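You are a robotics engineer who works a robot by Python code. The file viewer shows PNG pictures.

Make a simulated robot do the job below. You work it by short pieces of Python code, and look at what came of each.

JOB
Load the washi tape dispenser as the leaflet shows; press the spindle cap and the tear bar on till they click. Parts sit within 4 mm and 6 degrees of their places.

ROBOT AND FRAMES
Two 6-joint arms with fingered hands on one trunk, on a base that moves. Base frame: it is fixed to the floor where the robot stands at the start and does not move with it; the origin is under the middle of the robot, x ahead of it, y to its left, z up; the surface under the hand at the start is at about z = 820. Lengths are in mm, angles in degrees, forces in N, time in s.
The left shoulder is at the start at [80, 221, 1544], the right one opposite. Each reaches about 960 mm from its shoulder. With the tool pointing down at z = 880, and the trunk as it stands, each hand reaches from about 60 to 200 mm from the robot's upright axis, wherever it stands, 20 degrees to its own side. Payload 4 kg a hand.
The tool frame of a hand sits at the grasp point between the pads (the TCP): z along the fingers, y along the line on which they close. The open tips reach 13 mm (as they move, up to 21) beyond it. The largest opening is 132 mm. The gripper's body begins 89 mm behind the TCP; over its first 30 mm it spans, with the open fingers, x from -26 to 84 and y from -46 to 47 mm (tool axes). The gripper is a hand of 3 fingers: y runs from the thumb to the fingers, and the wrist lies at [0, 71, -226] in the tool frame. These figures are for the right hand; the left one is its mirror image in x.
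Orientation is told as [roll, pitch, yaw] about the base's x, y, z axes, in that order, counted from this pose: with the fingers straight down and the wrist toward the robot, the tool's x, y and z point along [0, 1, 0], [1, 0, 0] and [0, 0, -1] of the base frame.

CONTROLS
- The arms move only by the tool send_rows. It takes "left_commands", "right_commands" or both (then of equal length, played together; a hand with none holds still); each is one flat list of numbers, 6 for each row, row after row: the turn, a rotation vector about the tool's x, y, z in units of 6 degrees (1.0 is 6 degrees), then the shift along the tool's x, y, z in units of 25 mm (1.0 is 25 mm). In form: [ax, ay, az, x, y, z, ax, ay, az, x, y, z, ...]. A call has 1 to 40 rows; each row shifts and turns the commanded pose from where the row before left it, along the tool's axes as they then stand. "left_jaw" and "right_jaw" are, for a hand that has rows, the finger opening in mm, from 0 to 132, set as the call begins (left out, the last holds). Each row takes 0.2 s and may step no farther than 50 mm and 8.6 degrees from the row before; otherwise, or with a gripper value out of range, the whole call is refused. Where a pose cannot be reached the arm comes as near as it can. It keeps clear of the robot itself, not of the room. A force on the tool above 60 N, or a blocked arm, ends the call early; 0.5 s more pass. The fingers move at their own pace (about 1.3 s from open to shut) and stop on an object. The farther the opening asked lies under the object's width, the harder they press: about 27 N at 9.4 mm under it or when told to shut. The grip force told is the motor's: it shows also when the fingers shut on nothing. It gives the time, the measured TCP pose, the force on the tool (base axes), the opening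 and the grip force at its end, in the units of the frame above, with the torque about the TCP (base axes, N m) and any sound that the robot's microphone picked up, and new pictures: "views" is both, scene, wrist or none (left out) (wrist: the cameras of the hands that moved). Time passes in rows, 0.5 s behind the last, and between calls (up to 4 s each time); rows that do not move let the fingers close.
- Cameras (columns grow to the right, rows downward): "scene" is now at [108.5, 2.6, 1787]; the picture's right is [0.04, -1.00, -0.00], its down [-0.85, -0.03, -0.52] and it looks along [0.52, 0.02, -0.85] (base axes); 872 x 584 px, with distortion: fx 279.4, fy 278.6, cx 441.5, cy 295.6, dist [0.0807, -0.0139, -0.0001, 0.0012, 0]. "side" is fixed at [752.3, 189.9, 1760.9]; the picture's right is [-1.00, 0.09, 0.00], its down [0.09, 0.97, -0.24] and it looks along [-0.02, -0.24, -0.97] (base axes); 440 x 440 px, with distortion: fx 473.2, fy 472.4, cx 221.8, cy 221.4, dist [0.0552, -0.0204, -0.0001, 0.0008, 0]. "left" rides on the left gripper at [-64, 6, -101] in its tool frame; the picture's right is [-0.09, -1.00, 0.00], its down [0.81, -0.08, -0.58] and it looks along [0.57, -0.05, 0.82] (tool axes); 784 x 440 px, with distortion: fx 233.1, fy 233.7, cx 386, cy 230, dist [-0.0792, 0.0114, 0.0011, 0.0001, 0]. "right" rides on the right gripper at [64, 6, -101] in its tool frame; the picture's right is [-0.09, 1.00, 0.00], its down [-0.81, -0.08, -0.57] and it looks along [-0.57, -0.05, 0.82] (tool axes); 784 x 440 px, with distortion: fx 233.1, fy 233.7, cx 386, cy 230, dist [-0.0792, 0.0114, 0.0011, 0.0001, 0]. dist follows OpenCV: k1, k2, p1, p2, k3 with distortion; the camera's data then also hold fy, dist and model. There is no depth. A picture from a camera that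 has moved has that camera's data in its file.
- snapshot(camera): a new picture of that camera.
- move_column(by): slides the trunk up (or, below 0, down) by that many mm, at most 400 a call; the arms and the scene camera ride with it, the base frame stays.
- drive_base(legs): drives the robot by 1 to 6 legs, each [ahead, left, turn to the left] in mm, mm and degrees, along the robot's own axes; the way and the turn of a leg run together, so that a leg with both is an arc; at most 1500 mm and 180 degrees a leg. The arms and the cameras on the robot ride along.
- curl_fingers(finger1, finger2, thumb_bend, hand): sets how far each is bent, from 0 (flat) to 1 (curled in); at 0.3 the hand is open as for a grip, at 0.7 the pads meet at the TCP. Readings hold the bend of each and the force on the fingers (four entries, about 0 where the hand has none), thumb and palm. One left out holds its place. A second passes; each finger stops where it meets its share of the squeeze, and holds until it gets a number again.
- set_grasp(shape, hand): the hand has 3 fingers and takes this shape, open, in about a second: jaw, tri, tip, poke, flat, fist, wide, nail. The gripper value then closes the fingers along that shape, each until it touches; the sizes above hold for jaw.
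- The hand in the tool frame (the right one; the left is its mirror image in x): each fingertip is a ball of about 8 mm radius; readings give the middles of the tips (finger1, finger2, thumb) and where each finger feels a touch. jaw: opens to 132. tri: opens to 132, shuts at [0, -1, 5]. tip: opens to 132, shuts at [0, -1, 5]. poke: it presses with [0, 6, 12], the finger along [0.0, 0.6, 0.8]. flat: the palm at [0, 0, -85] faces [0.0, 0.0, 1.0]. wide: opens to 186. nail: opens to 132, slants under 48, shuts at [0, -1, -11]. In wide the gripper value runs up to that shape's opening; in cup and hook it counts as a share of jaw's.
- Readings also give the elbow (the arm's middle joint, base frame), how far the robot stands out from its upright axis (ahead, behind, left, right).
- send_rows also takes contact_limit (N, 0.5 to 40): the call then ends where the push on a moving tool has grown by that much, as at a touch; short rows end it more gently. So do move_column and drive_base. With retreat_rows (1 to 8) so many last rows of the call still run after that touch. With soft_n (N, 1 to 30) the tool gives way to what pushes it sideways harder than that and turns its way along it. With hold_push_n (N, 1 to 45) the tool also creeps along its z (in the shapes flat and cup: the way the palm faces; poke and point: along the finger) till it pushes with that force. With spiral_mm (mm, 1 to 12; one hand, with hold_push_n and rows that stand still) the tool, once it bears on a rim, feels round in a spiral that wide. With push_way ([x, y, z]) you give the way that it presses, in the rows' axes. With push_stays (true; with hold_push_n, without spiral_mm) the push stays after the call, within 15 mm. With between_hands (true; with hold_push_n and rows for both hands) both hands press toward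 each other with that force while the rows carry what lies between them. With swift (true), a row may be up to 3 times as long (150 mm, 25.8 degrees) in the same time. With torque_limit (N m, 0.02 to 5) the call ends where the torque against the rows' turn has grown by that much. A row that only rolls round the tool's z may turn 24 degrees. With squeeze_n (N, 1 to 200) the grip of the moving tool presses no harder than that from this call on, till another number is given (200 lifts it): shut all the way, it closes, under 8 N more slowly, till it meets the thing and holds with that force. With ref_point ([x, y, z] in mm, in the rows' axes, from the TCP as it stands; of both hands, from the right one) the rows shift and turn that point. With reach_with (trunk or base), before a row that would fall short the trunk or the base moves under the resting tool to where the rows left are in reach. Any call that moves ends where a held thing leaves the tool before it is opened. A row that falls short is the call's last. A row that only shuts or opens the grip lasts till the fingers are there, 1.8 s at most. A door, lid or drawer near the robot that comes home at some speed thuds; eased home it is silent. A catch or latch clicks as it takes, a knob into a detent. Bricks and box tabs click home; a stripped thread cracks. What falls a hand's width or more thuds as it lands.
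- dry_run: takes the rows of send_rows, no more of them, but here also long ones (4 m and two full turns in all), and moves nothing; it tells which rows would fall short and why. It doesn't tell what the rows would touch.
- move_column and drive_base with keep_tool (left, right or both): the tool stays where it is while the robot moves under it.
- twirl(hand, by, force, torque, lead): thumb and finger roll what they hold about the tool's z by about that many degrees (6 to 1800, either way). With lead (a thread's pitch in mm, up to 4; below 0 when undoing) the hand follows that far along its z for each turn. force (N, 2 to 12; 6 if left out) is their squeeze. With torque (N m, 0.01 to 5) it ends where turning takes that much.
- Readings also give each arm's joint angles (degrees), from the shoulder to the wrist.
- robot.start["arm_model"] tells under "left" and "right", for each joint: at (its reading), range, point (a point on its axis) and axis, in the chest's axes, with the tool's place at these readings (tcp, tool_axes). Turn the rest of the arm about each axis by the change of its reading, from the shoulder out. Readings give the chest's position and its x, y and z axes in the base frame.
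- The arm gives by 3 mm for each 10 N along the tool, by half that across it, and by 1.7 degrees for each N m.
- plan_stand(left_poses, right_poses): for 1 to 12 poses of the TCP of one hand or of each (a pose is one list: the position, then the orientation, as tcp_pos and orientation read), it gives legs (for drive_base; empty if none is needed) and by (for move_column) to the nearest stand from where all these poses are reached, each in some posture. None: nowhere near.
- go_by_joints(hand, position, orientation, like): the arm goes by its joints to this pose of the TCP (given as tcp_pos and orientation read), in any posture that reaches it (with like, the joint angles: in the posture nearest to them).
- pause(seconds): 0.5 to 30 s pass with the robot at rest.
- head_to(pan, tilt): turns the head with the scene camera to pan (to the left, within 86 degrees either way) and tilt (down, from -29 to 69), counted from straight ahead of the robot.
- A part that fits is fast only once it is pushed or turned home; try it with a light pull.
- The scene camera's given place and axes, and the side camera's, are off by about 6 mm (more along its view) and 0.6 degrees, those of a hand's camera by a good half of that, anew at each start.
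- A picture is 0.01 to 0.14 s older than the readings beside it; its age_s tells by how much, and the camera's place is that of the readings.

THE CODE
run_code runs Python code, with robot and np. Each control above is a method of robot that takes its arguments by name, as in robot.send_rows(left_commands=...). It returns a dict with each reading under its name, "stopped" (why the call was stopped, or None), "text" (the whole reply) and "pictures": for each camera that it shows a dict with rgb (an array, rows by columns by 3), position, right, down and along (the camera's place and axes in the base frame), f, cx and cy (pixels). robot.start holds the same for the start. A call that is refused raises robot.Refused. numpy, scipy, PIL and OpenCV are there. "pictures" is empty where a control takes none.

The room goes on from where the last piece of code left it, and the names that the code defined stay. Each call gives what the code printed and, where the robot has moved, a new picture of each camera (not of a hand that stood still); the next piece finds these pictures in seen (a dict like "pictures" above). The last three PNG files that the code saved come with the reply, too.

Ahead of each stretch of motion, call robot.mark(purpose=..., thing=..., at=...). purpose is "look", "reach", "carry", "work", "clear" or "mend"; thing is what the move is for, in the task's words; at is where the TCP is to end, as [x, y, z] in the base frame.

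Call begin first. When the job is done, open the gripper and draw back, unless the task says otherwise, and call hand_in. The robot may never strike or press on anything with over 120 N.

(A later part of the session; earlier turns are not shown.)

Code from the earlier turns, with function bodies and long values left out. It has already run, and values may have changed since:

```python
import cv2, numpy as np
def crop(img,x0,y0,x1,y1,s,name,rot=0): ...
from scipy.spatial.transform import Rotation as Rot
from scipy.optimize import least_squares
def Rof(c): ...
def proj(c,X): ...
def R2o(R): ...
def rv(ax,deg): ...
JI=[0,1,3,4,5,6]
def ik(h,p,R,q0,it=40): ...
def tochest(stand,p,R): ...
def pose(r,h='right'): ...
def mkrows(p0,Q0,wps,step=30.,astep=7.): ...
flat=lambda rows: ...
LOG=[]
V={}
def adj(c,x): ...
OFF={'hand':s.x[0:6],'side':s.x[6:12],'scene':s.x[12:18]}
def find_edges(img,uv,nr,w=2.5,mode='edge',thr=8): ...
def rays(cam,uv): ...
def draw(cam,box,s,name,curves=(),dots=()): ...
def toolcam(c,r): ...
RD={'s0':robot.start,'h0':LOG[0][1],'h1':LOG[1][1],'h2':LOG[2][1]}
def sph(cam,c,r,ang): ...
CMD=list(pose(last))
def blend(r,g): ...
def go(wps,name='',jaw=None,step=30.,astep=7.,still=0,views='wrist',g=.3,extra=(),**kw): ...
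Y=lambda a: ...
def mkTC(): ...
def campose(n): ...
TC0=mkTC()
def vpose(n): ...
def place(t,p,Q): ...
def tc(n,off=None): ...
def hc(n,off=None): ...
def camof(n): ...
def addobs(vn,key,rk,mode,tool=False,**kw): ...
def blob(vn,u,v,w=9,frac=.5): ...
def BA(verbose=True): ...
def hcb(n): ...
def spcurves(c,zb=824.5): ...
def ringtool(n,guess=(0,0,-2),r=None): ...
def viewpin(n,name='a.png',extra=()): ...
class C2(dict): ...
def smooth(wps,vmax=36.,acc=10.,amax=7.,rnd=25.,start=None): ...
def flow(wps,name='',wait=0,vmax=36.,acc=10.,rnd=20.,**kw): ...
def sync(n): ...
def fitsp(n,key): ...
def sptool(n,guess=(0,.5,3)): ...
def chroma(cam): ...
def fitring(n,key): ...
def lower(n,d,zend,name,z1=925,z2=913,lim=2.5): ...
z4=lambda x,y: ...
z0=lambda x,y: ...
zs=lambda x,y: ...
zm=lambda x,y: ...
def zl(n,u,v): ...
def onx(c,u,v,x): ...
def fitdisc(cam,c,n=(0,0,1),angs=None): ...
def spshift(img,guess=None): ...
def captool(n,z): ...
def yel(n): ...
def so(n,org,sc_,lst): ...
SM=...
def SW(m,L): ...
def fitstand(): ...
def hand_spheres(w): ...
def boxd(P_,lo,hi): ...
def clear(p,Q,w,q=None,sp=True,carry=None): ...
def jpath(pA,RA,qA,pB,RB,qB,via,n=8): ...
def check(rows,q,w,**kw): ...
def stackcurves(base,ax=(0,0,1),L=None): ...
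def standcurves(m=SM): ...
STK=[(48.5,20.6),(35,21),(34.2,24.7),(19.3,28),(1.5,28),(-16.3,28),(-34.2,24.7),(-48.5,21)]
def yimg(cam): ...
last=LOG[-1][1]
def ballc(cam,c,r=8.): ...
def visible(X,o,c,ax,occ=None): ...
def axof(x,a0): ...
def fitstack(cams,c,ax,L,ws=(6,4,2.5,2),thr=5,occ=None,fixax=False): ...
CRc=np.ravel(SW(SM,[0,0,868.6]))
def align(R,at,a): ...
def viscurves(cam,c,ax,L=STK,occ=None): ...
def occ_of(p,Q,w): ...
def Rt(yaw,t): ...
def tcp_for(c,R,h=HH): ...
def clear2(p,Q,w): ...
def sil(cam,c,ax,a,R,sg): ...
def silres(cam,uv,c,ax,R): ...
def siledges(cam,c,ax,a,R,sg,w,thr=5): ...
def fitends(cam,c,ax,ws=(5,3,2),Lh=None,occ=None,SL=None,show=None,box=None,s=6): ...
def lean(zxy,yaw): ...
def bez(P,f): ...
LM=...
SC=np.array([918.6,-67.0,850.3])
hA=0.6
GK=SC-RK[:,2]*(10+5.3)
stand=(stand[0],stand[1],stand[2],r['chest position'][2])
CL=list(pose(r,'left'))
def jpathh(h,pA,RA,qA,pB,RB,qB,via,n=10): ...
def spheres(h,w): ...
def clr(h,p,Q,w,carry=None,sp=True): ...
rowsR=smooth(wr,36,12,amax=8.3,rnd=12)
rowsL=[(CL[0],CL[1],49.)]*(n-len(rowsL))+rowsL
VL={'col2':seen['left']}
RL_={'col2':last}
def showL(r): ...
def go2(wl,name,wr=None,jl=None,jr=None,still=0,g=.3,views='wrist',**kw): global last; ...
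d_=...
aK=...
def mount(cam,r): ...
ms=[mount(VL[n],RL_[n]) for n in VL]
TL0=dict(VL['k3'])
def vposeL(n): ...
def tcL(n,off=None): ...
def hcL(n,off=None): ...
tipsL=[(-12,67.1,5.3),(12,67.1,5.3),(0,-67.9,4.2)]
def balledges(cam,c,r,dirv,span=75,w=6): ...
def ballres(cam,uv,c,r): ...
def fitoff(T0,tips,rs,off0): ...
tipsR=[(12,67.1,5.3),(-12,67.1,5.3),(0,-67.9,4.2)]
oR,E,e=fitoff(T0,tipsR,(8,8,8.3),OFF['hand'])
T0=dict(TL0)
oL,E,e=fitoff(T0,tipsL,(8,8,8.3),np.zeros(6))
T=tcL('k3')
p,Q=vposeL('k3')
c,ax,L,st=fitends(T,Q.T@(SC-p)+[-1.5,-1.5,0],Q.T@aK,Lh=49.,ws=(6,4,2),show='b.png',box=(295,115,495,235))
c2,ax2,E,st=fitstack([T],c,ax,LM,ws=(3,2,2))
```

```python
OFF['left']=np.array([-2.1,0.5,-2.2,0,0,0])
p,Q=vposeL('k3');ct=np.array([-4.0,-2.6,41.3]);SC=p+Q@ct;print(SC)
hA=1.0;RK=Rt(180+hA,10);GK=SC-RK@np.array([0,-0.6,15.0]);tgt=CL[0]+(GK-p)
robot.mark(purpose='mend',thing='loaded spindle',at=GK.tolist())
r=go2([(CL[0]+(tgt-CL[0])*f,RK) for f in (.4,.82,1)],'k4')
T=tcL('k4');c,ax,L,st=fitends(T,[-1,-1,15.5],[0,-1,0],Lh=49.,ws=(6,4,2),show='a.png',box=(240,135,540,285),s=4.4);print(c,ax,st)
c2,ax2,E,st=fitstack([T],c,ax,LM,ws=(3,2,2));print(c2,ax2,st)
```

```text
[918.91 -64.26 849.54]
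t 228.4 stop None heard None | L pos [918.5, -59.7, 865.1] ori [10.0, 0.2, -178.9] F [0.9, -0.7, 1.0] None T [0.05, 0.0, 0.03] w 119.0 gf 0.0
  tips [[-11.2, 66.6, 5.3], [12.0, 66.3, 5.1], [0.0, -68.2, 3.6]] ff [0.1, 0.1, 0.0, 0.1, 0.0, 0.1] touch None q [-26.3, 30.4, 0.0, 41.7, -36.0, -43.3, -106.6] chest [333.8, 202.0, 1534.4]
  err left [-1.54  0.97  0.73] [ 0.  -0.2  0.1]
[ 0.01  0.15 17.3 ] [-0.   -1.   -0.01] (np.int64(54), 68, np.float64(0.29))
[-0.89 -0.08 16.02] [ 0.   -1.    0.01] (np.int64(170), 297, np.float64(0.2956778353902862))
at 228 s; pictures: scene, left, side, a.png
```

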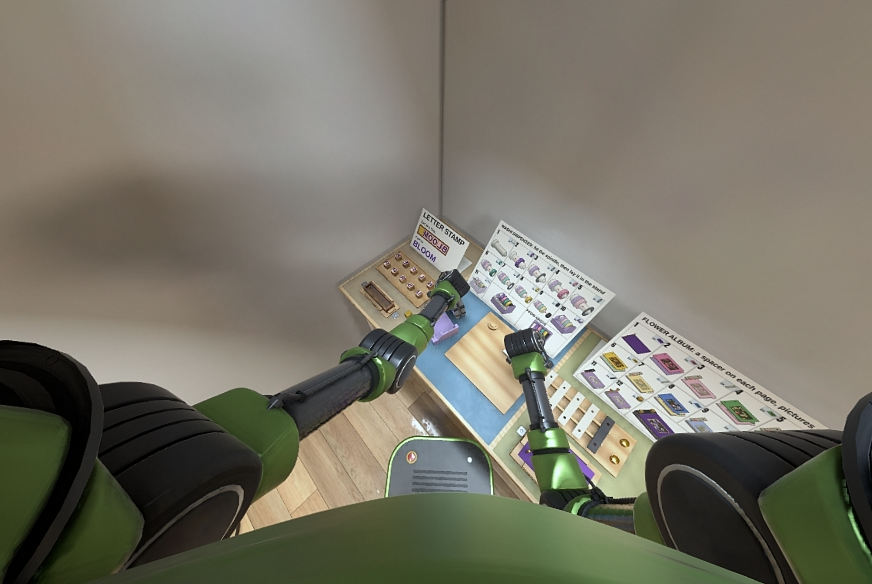

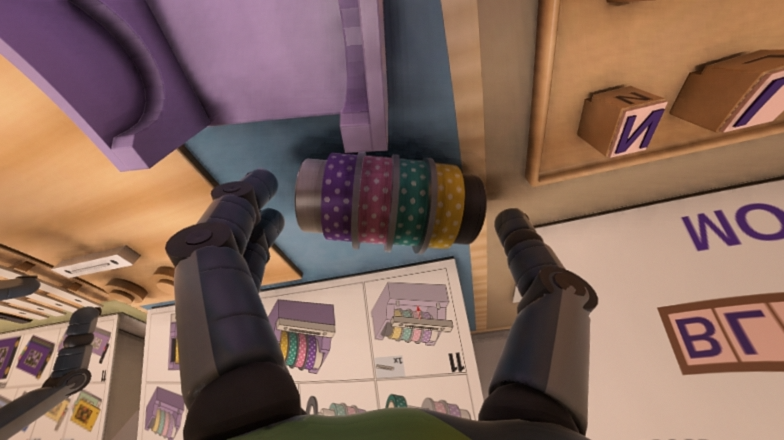

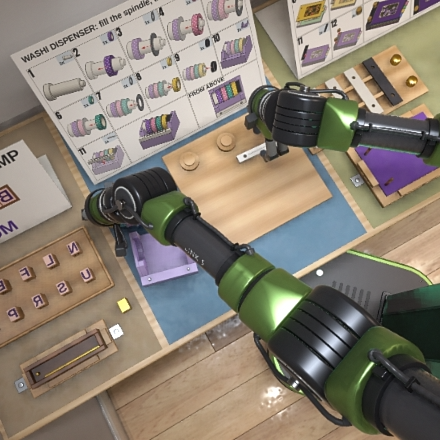

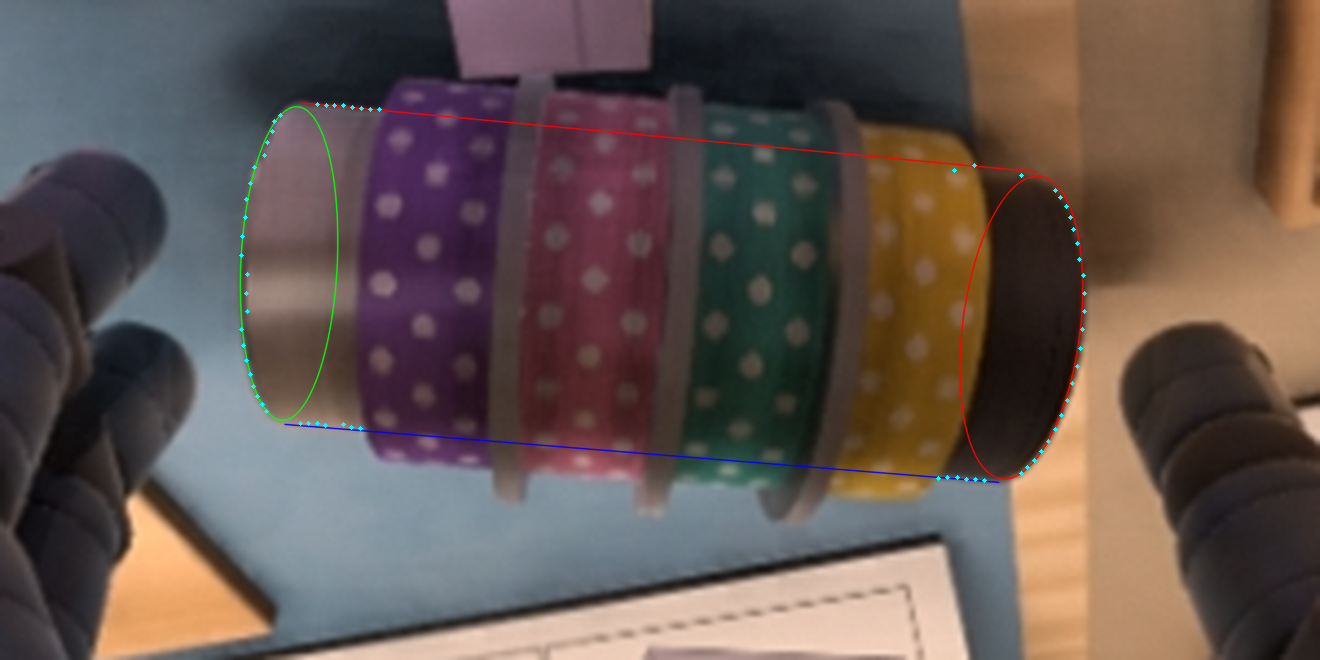

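```python
r=go2([(CL[0]+RK[:,2]*2.0,None)],'g14',jl=0,squeeze_n=24,still=3)
T=tcL('g14');c,ax,L,st=fitends(T,[-.5,0,15],[0,-1,0],Lh=49.,ws=(4,3,2),show='a.png',box=(240,135,540,285),s=4.4);print(c,ax,st)
CT=np.array([c[0]-.3,c[1],c[2]-.5]);RL=Y(9.6);PL=CRc+[1.5,0,0]-RL@CT;print(PL)
carry=np.array([np.r_[CT+[0,a,0],R] for a,R in [(28,25),(17,28),(0,28),(-17,28),(-28,25)]]+[np.r_[CT+[x,a,z],8] for a in (-42,42) for x,z in [(13,0),(-13,0),(0,13),(9,9),(-9,9)]])
A=CL[0]+[0,-4,42]
via=[A,(915,-72,945),(865,-25,965),PL+[0,0,55]]
y0=-179.;Z=[RK[:2,2],(.1,-.15),(.38,-.42),(0,0)]
w=[(bez(via,f),lean(bez(Z,f),y0+(9.6-y0)*f)) for f in np.linspace(0,1,13)[1:]]
W=[(CL[0]+[0,0,15],None),(A,None)]+w+[(PL+[0,0,41],RL)]
rows=smooth(W,24,6,amax=7.,rnd=12,start=CL);print(len(rows))
b=np.array(last['left_joint angles'])[JI]
for i,(p_,Q_,_) in enumerate(rows):
    b,ok,m=ik('left',*tochest(stand,p_,Q_),b);print(i,np.round(p_),np.round(R2o(Q_)),ok,np.round(b),round(m.min()),clr('left',p_,Q_,97,carry,sp=False))
```

```text
t 229.8 stop None heard None | L pos [918.5, -61.7, 863.0] ori [10.0, 0.2, -178.9] F [-0.5, -0.3, -0.7] [-0.29, 0.12, 0.27] T [0.01, -0.04, -0.02] w 97.1 gf 23.8
  tips [[-11.5, 53.4, 4.9], [11.3, 54.9, 5.0], [0.1, -57.8, 5.2]] ff [2.1, 2.2, 0.0, 0.0, 4.1, 0.0] touch [[-11.1, 48.5, 4.6], [11.6, 47.5, 5.0], [-1.0, -50.9, 2.2]] q [-26.3, 30.6, 0.0, 40.9, -36.3, -42.9, -106.2] chest [333.7, 202.0, 1534.4]
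  err left [-1.08 -0.98  0.38] [ 0.   -0.14  0.07]
[ 0.71 -1.3  15.6 ] [ 0.01 -1.    0.  ] (np.int64(48), 70, np.float64(0.27))
[853.52   6.34 883.7 ]
33
0 [919. -61. 869.] [  10.    0. -179.] True [ -27.   32.   40.  -36.  -43. -106.] 38 {'leaf': 64, 'z': 826, 'stand': 17, 'xmax': 1000}
1 [919. -62. 880.] [  10.    0. -179.] True [ -27.   30.   44.  -35.  -45. -108.] 42 {'leaf': 69, 'z': 838, 'stand': 17, 'xmax': 1000}
2 [919. -64. 897.] [  10.    0. -179.] True [ -27.   29.   49.  -33.  -49. -111.] 47 {'leaf': 75, 'z': 855, 'stand': 20, 'xmax': 1000}
3 [919. -65. 908.] [  10.   -0. -174.] True [ -27.   29.   50.  -34.  -53. -107.] 48 {'leaf': 81, 'z': 865, 'stand': 24, 'xmax': 999}
4 [918. -66. 912.] [  10.   -1. -167.] True [ -28.   30.   50.  -36.  -58. -100.] 48 {'leaf': 85, 'z': 869, 'stand': 26, 'xmax': 996}
5 [917. -65. 916.] [  10.   -1. -160.] True [-29.  31.  49. -38. -63. -93.] 47 {'leaf': 89, 'z': 873, 'stand': 26, 'xmax': 992}
6 [915. -65. 920.] [  11.   -2. -153.] True [-29.  32.  49. -38. -67. -87.] 47 {'leaf': 92, 'z': 877, 'stand': 25, 'xmax': 986}
7 [913. -64. 924.] [  11.   -3. -147.] True [-30.  33.  48. -39. -72. -81.] 43 {'leaf': 94, 'z': 880, 'stand': 24, 'xmax': 980}
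8 [911. -63. 927.] [  11.   -4. -140.] True [-30.  33.  48. -38. -76. -75.] 39 {'leaf': 96, 'z': 883, 'stand': 22, 'xmax': 972}
9 [909. -61. 930.] [  12.   -5. -133.] True [-30.  33.  48. -37. -80. -70.] 35 {'leaf': 97, 'z': 886, 'stand': 21, 'xmax': 963}
10 [906. -59. 933.] [  12.   -6. -126.] True [-30.  34.  48. -36. -84. -64.] 31 {'leaf': 99, 'z': 889, 'stand': 19, 'xmax': 954}
11 [904. -57. 936.] [  12.   -7. -119.] True [-30.  34.  49. -34. -88. -59.] 27 {'leaf': 100, 'z': 891, 'stand': 18, 'xmax': 946}
12 [901. -55. 939.] [  12.   -9. -113.] True [-30.  34.  50. -32. -91. -54.] 24 {'leaf': 102, 'z': 894, 'stand': 17, 'xmax': 940}
13 [898. -52. 941.] [  12.  -10. -106.] True [-30.  33.  51. -30. -95. -48.] 20 {'leaf': 104, 'z': 895, 'stand': 17, 'xmax': 938}
14 [895. -50. 943.] [ 11. -12. -99.] True [-29.  33.  52. -27. -98. -43.] 17 {'leaf': 108, 'z': 897, 'stand': 18, 'xmax': 936}
15 [892. -46. 945.] [ 10. -13. -92.] True [ -29.   33.   53.  -24. -101.  -38.] 14 {'leaf': 111, 'z': 898, 'stand': 19, 'xmax': 933}
16 [889. -43. 947.] [  9. -15. -85.] True [ -28.   32.   54.  -21. -103.  -32.] 12 {'leaf': 114, 'z': 900, 'stand': 20, 'xmax': 930}
17 [886. -40. 948.] [  8. -16. -78.] True [ -28.   32.   55.  -17. -106.  -27.] 9 {'leaf': 118, 'z': 901, 'stand': 22, 'xmax': 926}
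18 [882. -36. 949.] [  6. -17. -71.] True [ -27.   31.   56.  -13. -108.  -21.] 7 {'leaf': 122, 'z': 901, 'stand': 24, 'xmax': 921}
19 [879. -33. 950.] [  4. -17. -64.] True [ -26.   31.   57.   -9. -110.  -15.] 5 {'leaf': 127, 'z': 902, 'stand': 26, 'xmax': 924}
20 [876. -29. 950.] [  2. -17. -57.] True [ -26.   31.   58.   -5. -111.   -9.] 4 {'leaf': 132, 'z': 902, 'stand': 28, 'xmax': 928}
21 [873. -25. 950.] [ -0. -17. -49.] True [ -25.   30.   59.   -1. -112.   -3.] 3 {'leaf': 137, 'z': 903, 'stand': 31, 'xmax': 933}
22 [870. -22. 950.] [ -2. -16. -42.] True [ -24.   30.   59.    3. -113.    4.] 2 {'leaf': 142, 'z': 903, 'stand': 32, 'xmax': 938}
23 [867. -18. 950.] [ -3. -15. -35.] True [ -23.   30.   60.    8. -114.   10.] 1 {'leaf': 147, 'z': 903, 'stand': 33, 'xmax': 943}
24 [865. -14. 949.] [ -5. -13. -28.] True [ -22.   29.   59.   12. -114.   16.] 1 {'leaf': 152, 'z': 902, 'stand': 30, 'xmax': 948}
25 [862. -10. 948.] [ -5. -11. -22.] True [ -21.   29.   59.   16. -114.   23.] 1 {'leaf': 157, 'z': 902, 'stand': 28, 'xmax': 954}
26 [860.  -7. 947.] [ -5.  -9. -15.] True [ -21.   30.   58.   20. -114.   29.] 1 {'leaf': 162, 'z': 901, 'stand': 26, 'xmax': 959}
27 [858.  -3. 945.] [-5. -6. -9.] True [ -20.   30.   57.   23. -113.   36.] 2 {'leaf': 167, 'z': 900, 'stand': 25, 'xmax': 965}
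28 [856.   0. 943.] [-4. -4. -2.] True [ -19.   30.   56.   26. -112.   42.] 3 {'leaf': 172, 'z': 899, 'stand': 24, 'xmax': 970}
29 [855.   3. 941.] [-2. -2.  4.] True [ -19.   31.   54.   29. -111.   48.] 4 {'leaf': 177, 'z': 897, 'stand': 22, 'xmax': 976}
30 [854.   6. 938.] [-0. -0.  8.] True [ -18.   32.   52.   31. -110.   52.] 5 {'leaf': 179, 'z': 894, 'stand': 19, 'xmax': 980}
31 [854.   6. 931.] [ 0.  0. 10.] True [ -18.   32.   50.   31. -108.   53.] 7 {'leaf': 177, 'z': 888, 'stand': 12, 'xmax': 982}
32 [854.   6. 925.] [ 0.  0. 10.] True [ -18.   33.   48.   31. -107.   52.] 8 {'leaf': 174, 'z': 882, 'stand': 6, 'xmax': 982}
at 230 s; pictures: scene, left, side, a.png
```

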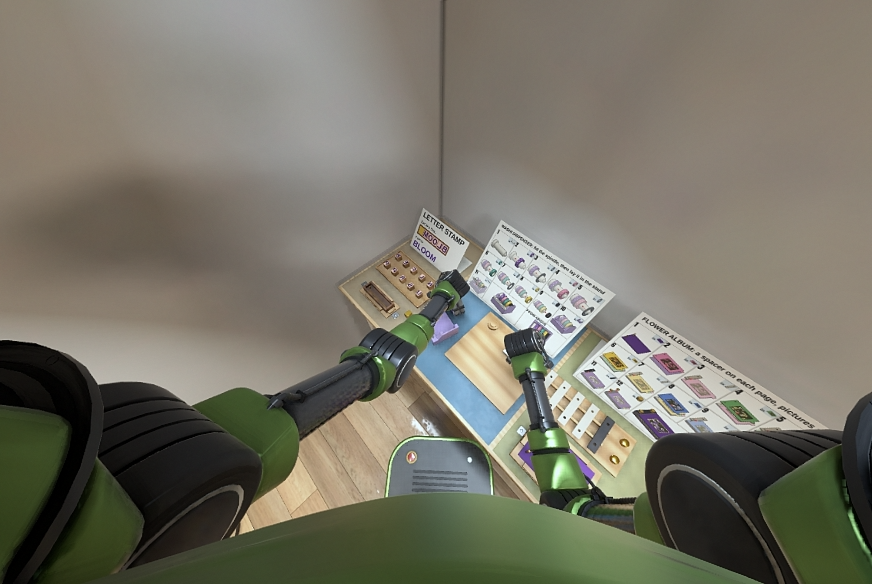

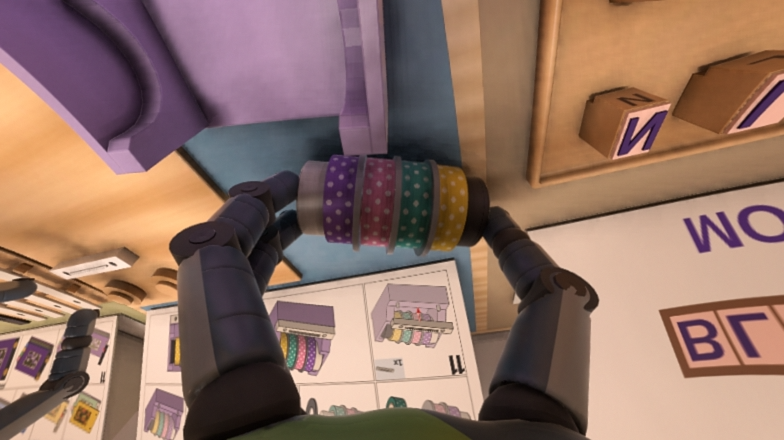

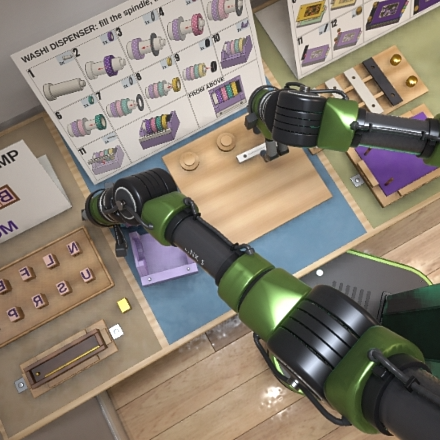

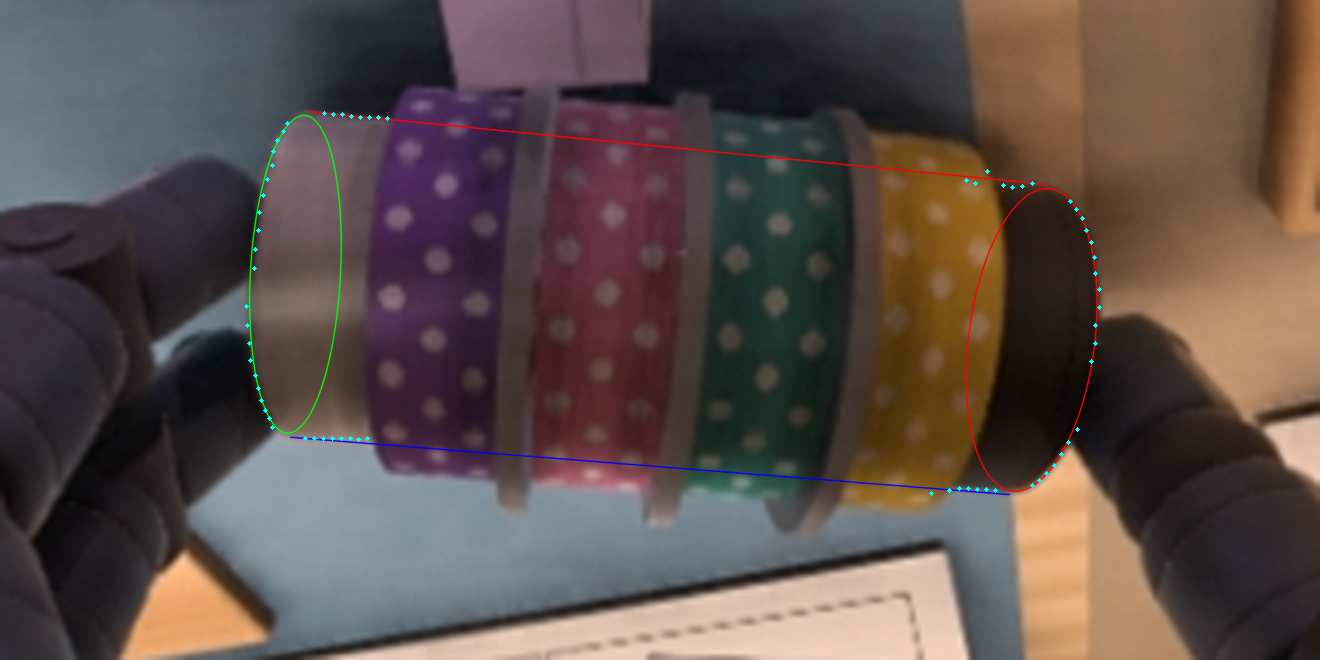

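```python
r=robot.pause(seconds=0.5);LOG.append(('ps',r));last=r;showL(r)
print(r['left_bend'])
```

```text
t 232.3 stop None heard None | L pos [918.4, -62.2, 862.7] ori [10.0, 0.2, -178.9] F [0.2, 0.3, -1.3] [-0.31, 0.36, -0.33] T [-0.02, -0.02, -0.02] w 92.4 gf 24.3
  tips [[-11.5, 53.4, 4.9], [12.1, 53.6, 5.3], [-0.3, -55.0, 4.4]] ff [12.1, 12.2, 0.0, 0.0, 24.4, 0.0] touch [[-10.6, 48.8, 4.6], [11.3, 49.5, 4.5], [-0.6, -50.2, 3.4]] q [-26.3, 30.8, 0.0, 40.7, -36.4, -42.8, -106.0] chest [333.8, 202.1, 1534.4]
[0.42, 0.42, 0.42]
at 232 s; pictures: scene, left, side
```

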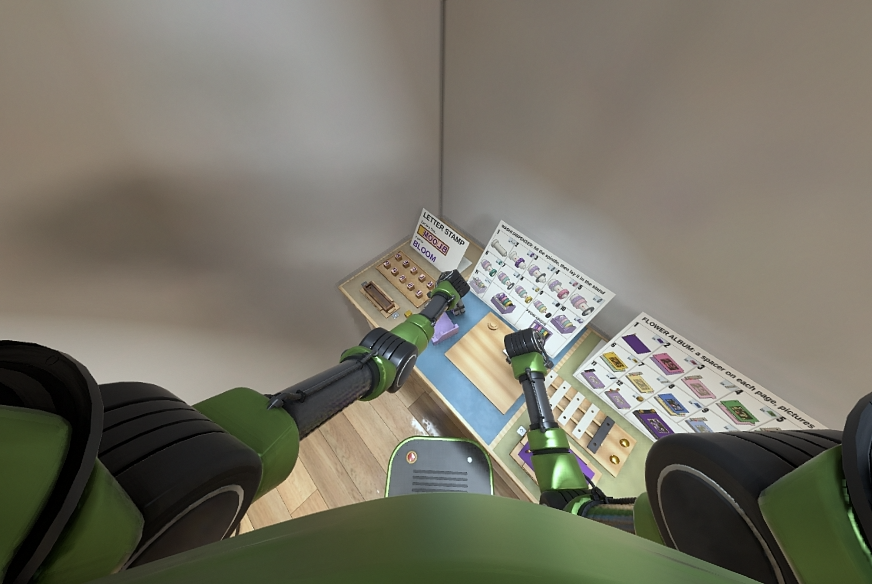

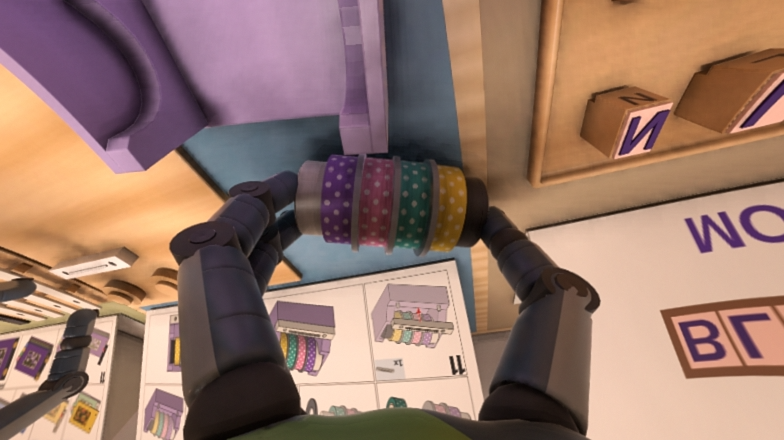

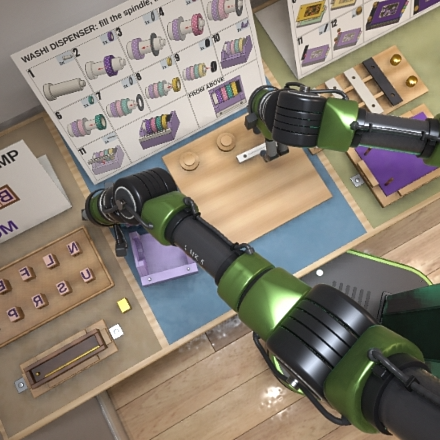

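```python
VL['ps']=seen['left'];RL_['ps']=last
T=tcL('ps');c0_,ax0_,L,st=fitends(T,[.5,-1,15.5],[0,-1,0],Lh=49.,ws=(4,3,2));print(c0_,ax0_,st)
Z=[RK[:2,2],(.08,-.13),(.52,-.58),(0,0)]
via=[A,(915,-80,935),(870,-40,968),PL+[0,0,55]]
w=[(bez(via,f),lean(bez(Z,f),y0+(9.6-y0)*f)) for f in np.linspace(0,1,13)[1:]]
W1=[(CL[0]+[0,0,15],None),(A,None)]+w[:5]
rows1=smooth(W1,22,5,amax=6.5,rnd=12,start=CL);rows2=smooth(w[5:]+[(PL+[0,0,41],RL)],22,5,amax=6.5,rnd=12,start=list(w[4]))
b=np.array(last['left_joint angles'])[JI];mm=[]
for i,(p_,Q_,_) in enumerate(rows1+rows2):
    b,ok,m=ik('left',*tochest(stand,p_,Q_),b);mm.append((round(m.min()),clr('left',p_,Q_,97,carry,sp=False)['stand']))
print(len(rows1),len(rows2),mm)
d_=robot.dry_run(left_commands=flat(mkrows(CL[0],CL[1],rows1+rows2,30,8.5)[:40]));print(d_['text'])
if 'fall short' not in d_['text'] and min(x[1] for x in mm[:-2])>9:
    robot.mark(purpose='carry',thing='loaded spindle',at=PL.tolist())
    r=go2(rows1,'l3')
    T=tcL('l3');c,ax,L,st=fitends(T,c0_,ax0_,Lh=49.,ws=(4,3,2),show='a.png',box=(240,135,540,285),s=4.4);print(c,ax,st)
```

```text
[ 0.48 -0.26 15.23] [-0.   -1.   -0.01] (np.int64(54), 66, np.float64(0.26))
18 22 [(37, 17), (41, 17), (45, 19), (48, 22), (47, 26), (46, 27), (45, 27), (45, 26), (44, 25), (41, 24), (37, 23), (34, 20), (30, 19), (27, 17), (25, 16), (23, 16), (22, 16), (21, 16), (20, 16), (19, 16), (18, 16), (16, 16), (14, 17), (12, 19), (10, 22), (9, 24), (7, 26), (6, 29), (5, 31), (4, 32), (4, 29), (3, 27), (3, 25), (3, 24), (4, 24), (4, 23), (5, 21), (6, 17), (7, 11), (8, 6)]
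every row is in reach
left fingertips at the last pose, as now bent (base frame): [[908.0, 4.0, 920.0], [904.0, 27.0, 920.0], [799.0, -3.0, 921.0]]
t 238.2 stop None heard None | L pos [898.5, -59.6, 938.2] ori [14.0, -13.2, -102.1] F [0.5, 0.0, -1.8] None T [0.03, 0.02, 0.03] w 92.3 gf 23.9
  tips [[-11.5, 53.4, 4.9], [12.1, 53.6, 5.3], [-0.3, -55.0, 4.4]] ff [12.0, 12.2, 0.0, 0.0, 24.4, 0.1] touch [[-11.7, 48.6, 5.0], [12.0, 49.2, 5.1], [-0.2, -50.1, 3.6]] q [-29.7, 31.1, 0.0, 54.7, -28.1, -94.6, -44.1] chest [333.9, 201.8, 1534.4]
  err left [ 0.77 -0.97 -1.09] [-0.07  0.13 -0.08]
[ 0.8  -0.45 15.25] [ 0.   -1.   -0.01] (np.int64(48), 65, np.float64(0.27))
at 238 s; pictures: scene, left, side, a.png
```

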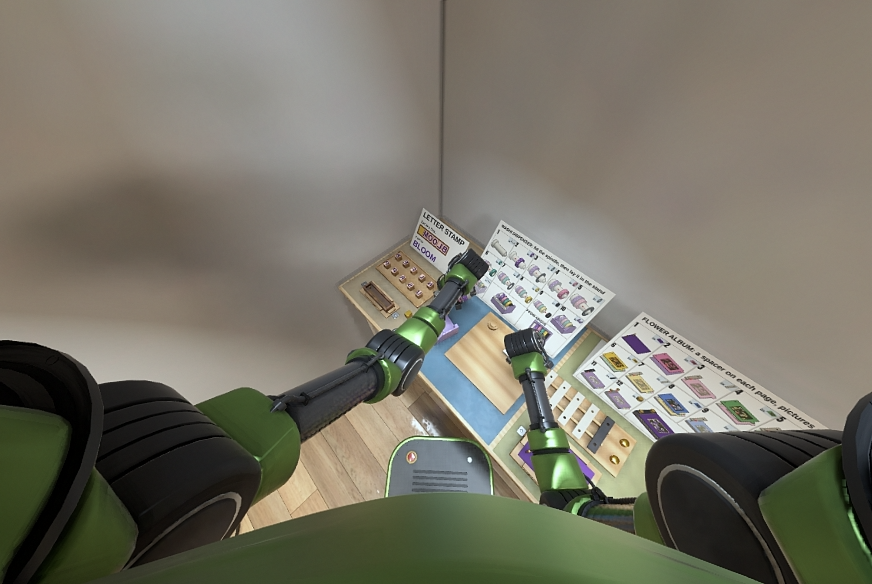

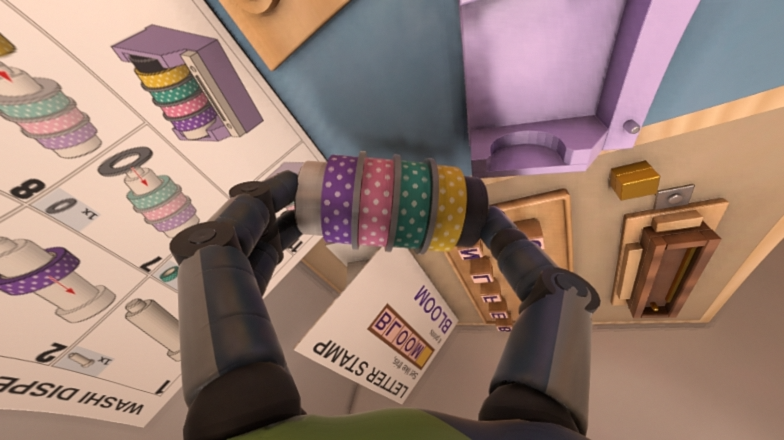

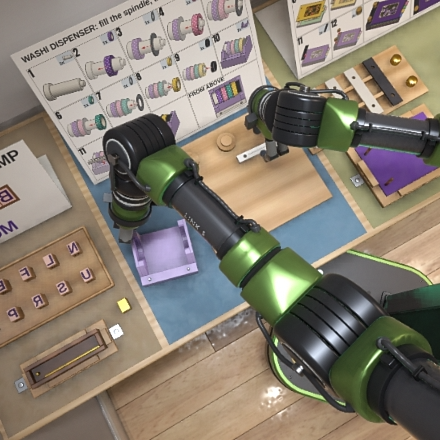

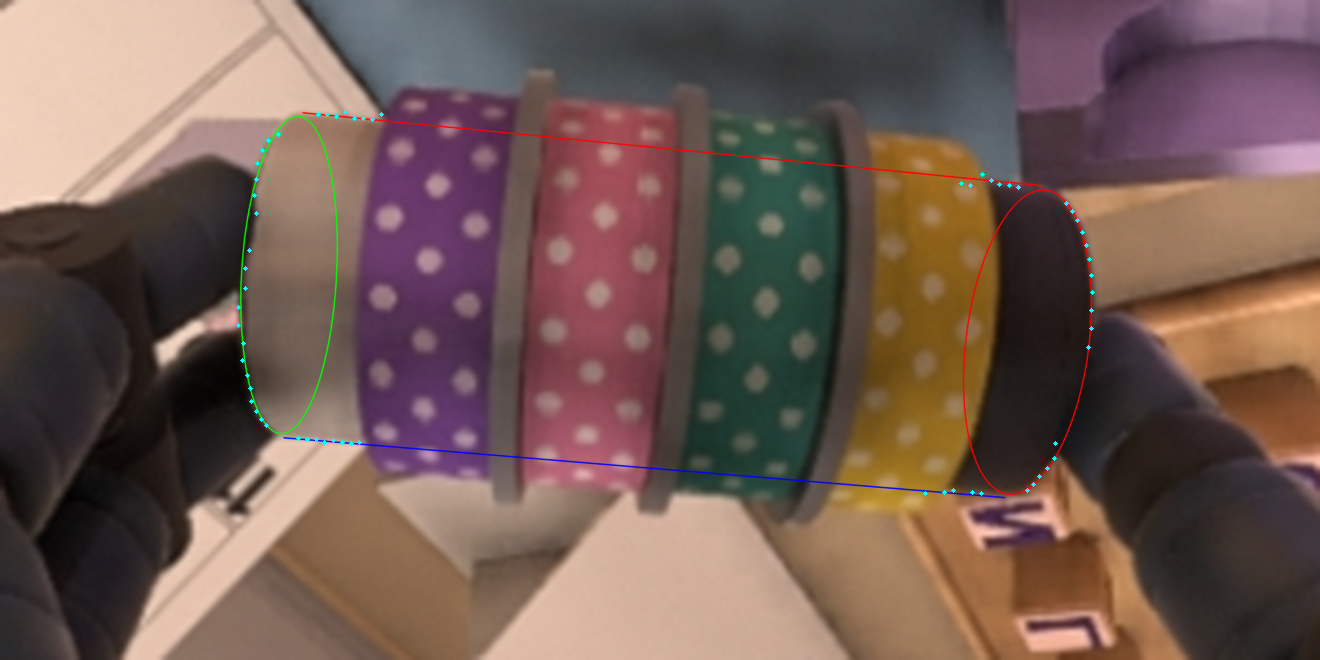

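```python
robot.mark(purpose='carry',thing='loaded spindle',at=PL.tolist())
r=go2(smooth(w[5:]+[(PL+[0,0,41],RL)],22,5,amax=6.5,rnd=12,start=CL),'a11')
T=tcL('a11');c,ax,L,st=fitends(T,c0_,ax0_,Lh=49.,ws=(4,3,2));print(c,ax,st)
draw(hcL('a11'),(230,60,550,290),4.2,'a.png',standcurves())
crop(VL['a11']['rgb'],230,60,550,290,4.2,'b.png')
```

```text
t 243.1 stop None heard None | L pos [853.5, 6.6, 923.9] ori [0.1, -0.2, 9.6] F [0.1, -0.9, -2.3] None T [-0.01, 0.0, -0.02] w 92.3 gf 24.1
  tips [[-11.5, 53.4, 4.9], [12.1, 53.6, 5.3], [-0.3, -55.0, 4.4]] ff [12.1, 12.1, 0.0, 0.1, 24.3, 0.0] touch [[-11.8, 48.9, 4.5], [12.8, 48.8, 5.2], [-0.1, -49.6, 4.6]] q [-17.8, 31.3, 0.0, 51.5, 30.8, -108.4, 52.5] chest [334.1, 202.1, 1534.4]
  err left [-0.02  0.26 -0.8 ] [ 0.13 -0.18  0.  ]
[ 0.66 -0.51 15.57] [ 0.01 -1.   -0.  ] (np.int64(52), 69, np.float64(0.24))
at 243 s; pictures: scene, left, side, a.png, b.png
```

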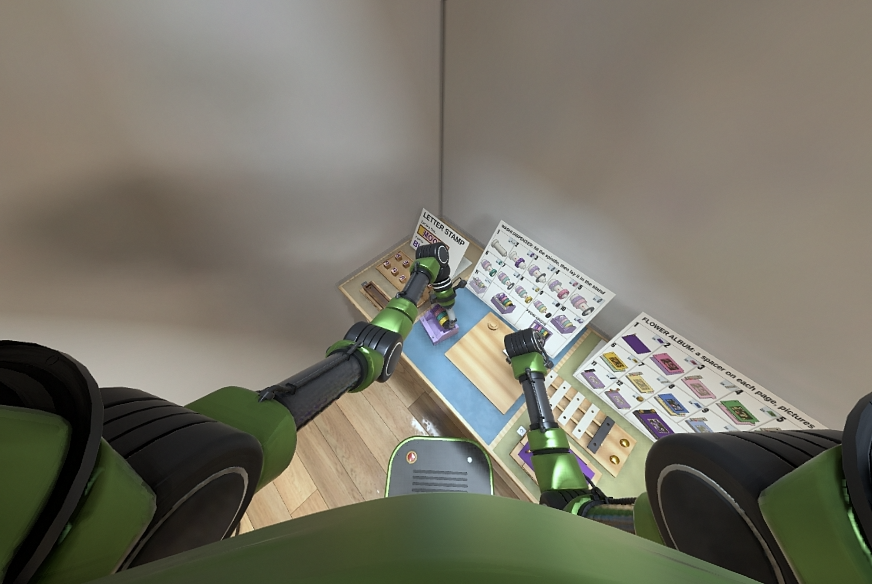

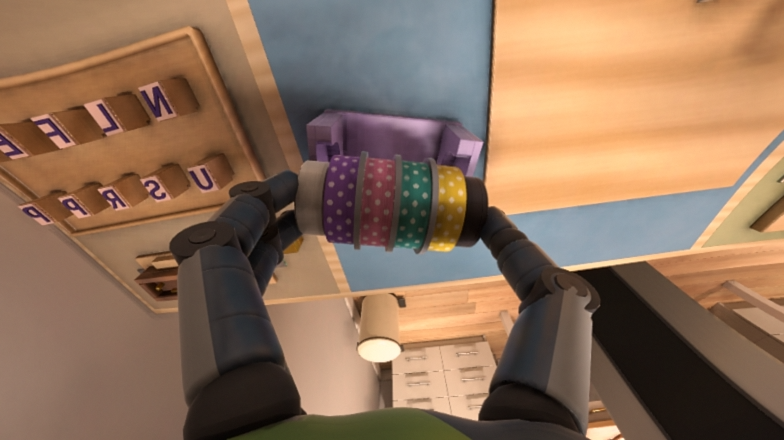

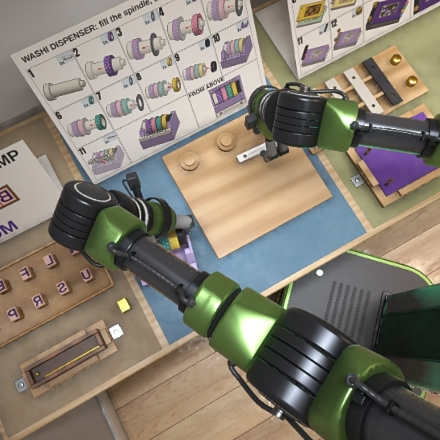

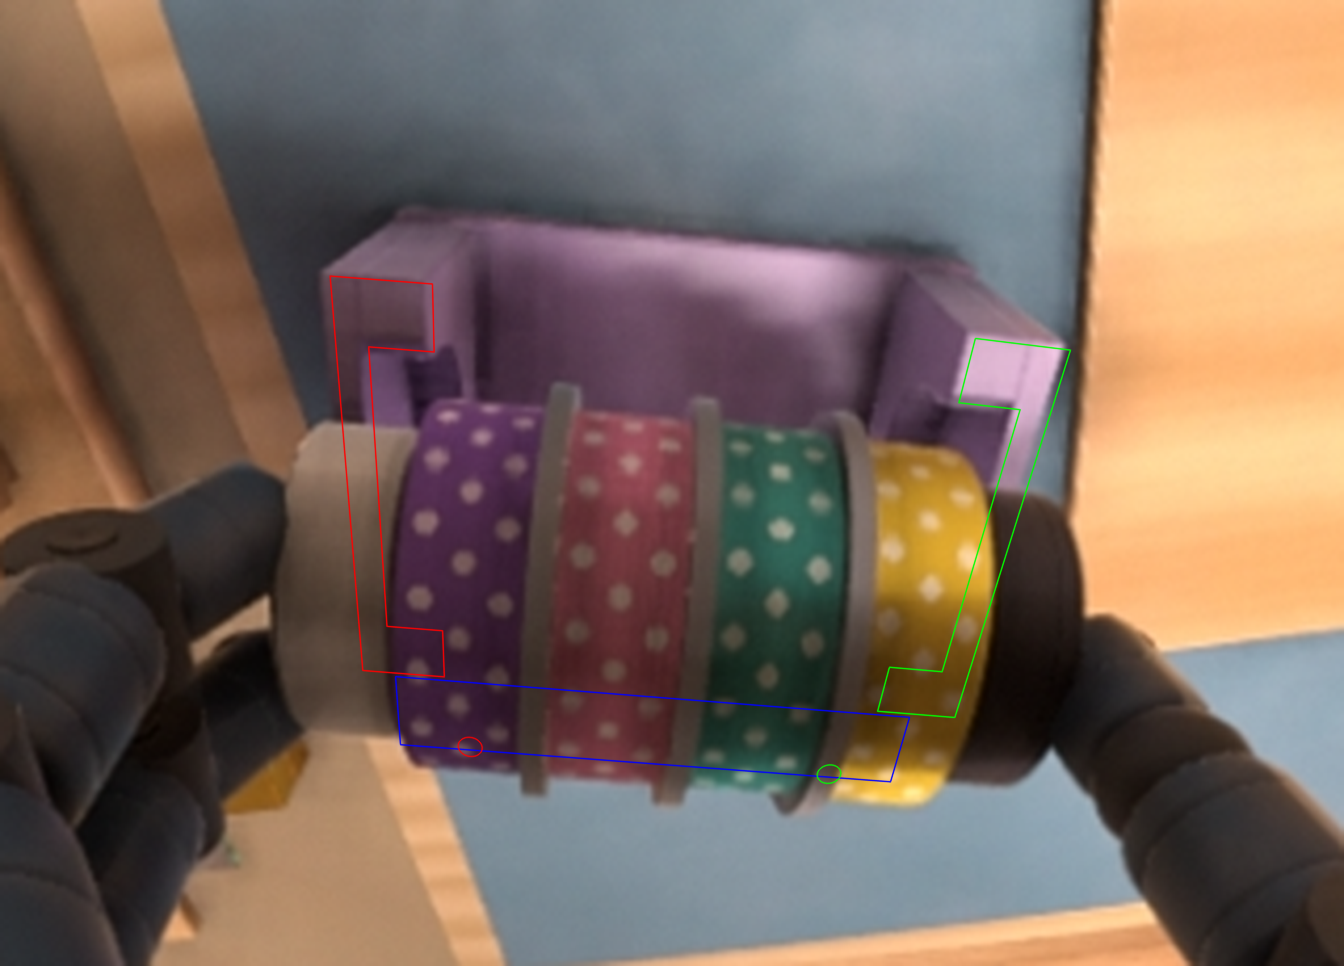

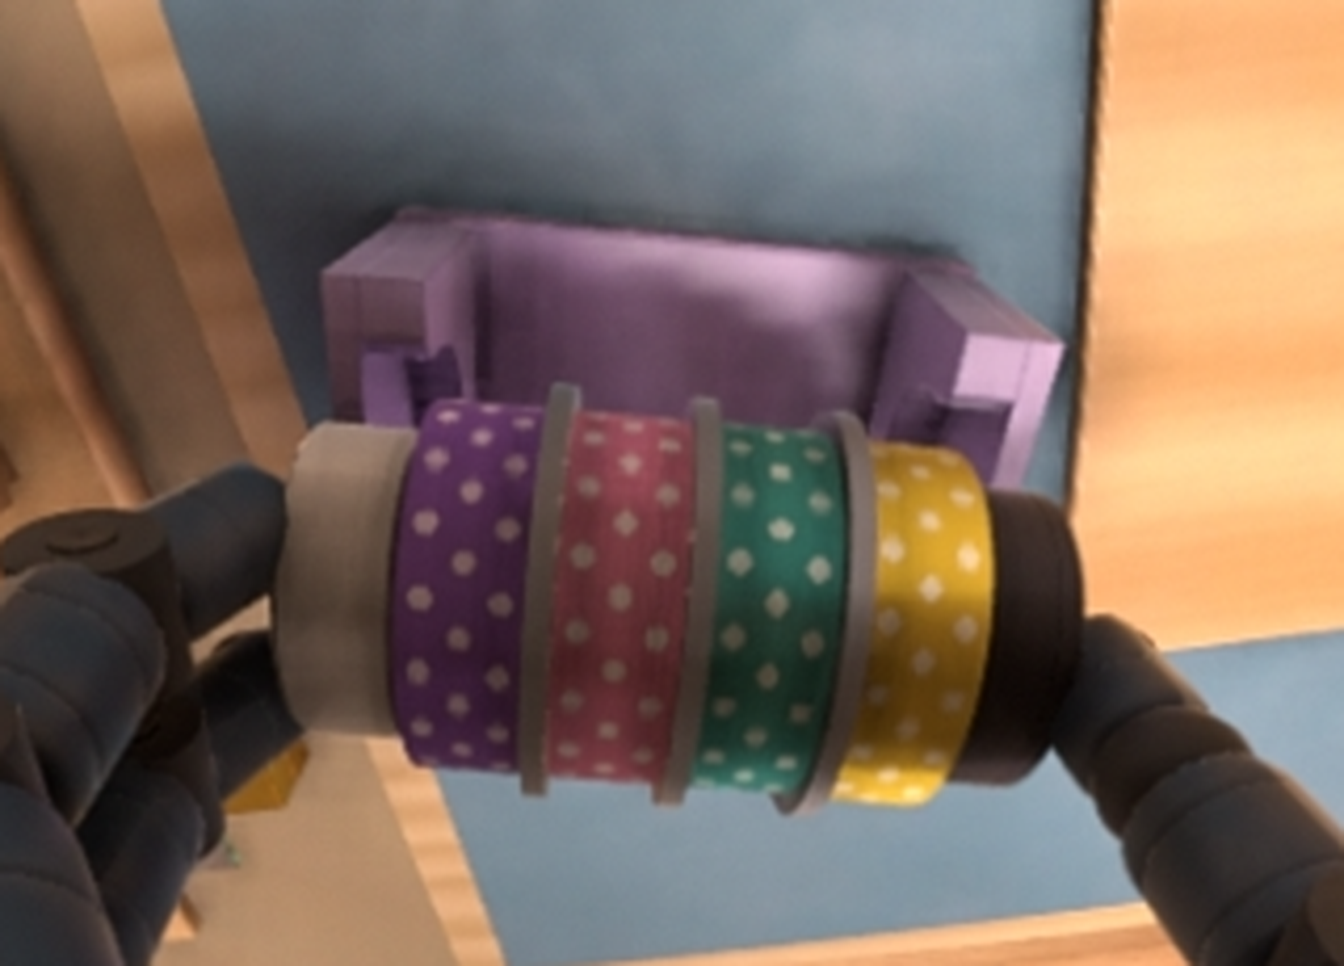

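```python
def lineres(cam,uv,A_,B_):
    n=np.cross(A_-cam['position'],B_-cam['position']);n/=np.linalg.norm(n);return rays(cam,uv)@n*cam['f']
def fitlines(cam,segs,m0,keys,ws=(3.5,2,1.5),thr=4):
    m=dict(m0);ev=lambda m,s:SW(m,[eval(e,{},dict(m)) for e in s])
    for w_ in ws:
        E=[]
        for s in segs:
            A_,B_=ev(m,s);X=A_+np.linspace(.15,.85,8)[:,None]*(B_-A_);uv=proj(cam,X);t=uv[-1]-uv[0];t/=np.linalg.norm(t)
            e=find_edges(cam['rgb'],uv,np.tile([t[1],-t[0]],(len(uv),1)),w_,'edge',thr)
            if len(e): E.append((s,e))
        def f(x):
            mm=dict(m);mm.update(zip(keys,x));return np.concatenate([lineres(cam,e,*ev(mm,s)) for s,e in E])
        so=least_squares(f,[m[k] for k in keys],loss='cauchy',f_scale=.3);m.update(zip(keys,so.x))
    k=np.abs(so.fun)<.6
    return m,E,(k.sum(),len(k),round(np.sqrt(np.mean(so.fun[k]**2)),2))
segs=[('Lo,tb,zt','Lo,-15,zt'),('Li,-tc,zt','Li,-14,zt'),('Lw,tb,zt','Lw,-tc,zt'),('Lo,tb,zt','Lw,tb,zt'),('Li,-tc,zt','Lw,-tc,zt'),
      ('-Lo,tb,zt','-Lo,-12,zt'),('-Li,-tc,zt','-Li,-11,zt'),('-Lw,tb,zt','-Lw,-tc,zt'),('-Lo,tb,zt','-Lw,tb,zt'),('-Li,-tc,zt','-Lw,-tc,zt')]
def relpose(n,segs=segs,show=None):
    H=hcL(n);p,Q=vposeL(n);out=[]
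    for keys in (['x0','y0'],['x0','y0','zt'],['x0','y0','zt','th']):
        m,E,st=fitlines(H,segs,dict(SM,x0=SM['x0']+1),keys)
        c,ax,L,st2=fitends(tcL(n),c0_,ax0_,Lh=49.,ws=(4,3,2))
        Rm=rv([0,0,1],m['th']);loc=Rm.T@(p+Q@c-[m['x0'],m['y0'],0]);loc[2]-=m['zt']-11.7
        print({k:round(m[k],2) for k in keys},st,'spindle in stand',loc,Rm.T@Q@ax);out.append(loc)
    if show: draw(H,(290,95,500,200),6.4,show,standcurves(m),[e for s,e in E])
    return out
o=relpose('a11',show='a.png')
VL['a11b']=robot.snapshot(camera='left')['pictures']['left'];RL_['a11b']=last
o=relpose('a11b')
p,Q=vposeL('a11');print('tips mid y in tool',(53.5-55.0)/2,'touch mid',(48.85-49.9)/2)
```

```text
{'x0': np.float64(851.95), 'y0': np.float64(6.2)} (np.int64(68), 73, np.float64(0.18)) spindle in stand [ 0.36  0.33 41.05] [-1.    0.01 -0.  ]
{'x0': np.float64(851.96), 'y0': np.float64(6.17), 'zt': np.float64(880.4)} (np.int64(68), 73, np.float64(0.17)) spindle in stand [ 0.36  0.36 40.92] [-1.    0.01 -0.  ]
{'x0': np.float64(851.92), 'y0': np.float64(6.16), 'zt': np.float64(880.39), 'th': np.float64(9.66)} (np.int64(68), 75, np.float64(0.17)) spindle in stand [ 0.4   0.37 40.93] [-1.    0.01 -0.  ]
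{'x0': np.float64(851.86), 'y0': np.float64(6.17)} (np.int64(68), 76, np.float64(0.17)) spindle in stand [ 0.52  0.44 41.03] [-1.    0.01 -0.01]
{'x0': np.float64(851.86), 'y0': np.float64(6.17), 'zt': np.float64(880.29)} (np.int64(68), 76, np.float64(0.17)) spindle in stand [ 0.52  0.44 41.02] [-1.    0.01 -0.01]
{'x0': np.float64(851.81), 'y0': np.float64(6.19), 'zt': np.float64(880.28), 'th': np.float64(9.71)} (np.int64(68), 76, np.float64(0.16)) spindle in stand [ 0.57  0.41 41.02] [-1.    0.01 -0.01]
tips mid y in tool -0.75 touch mid -0.5249999999999986
at 245 s; pictures: a.png
```

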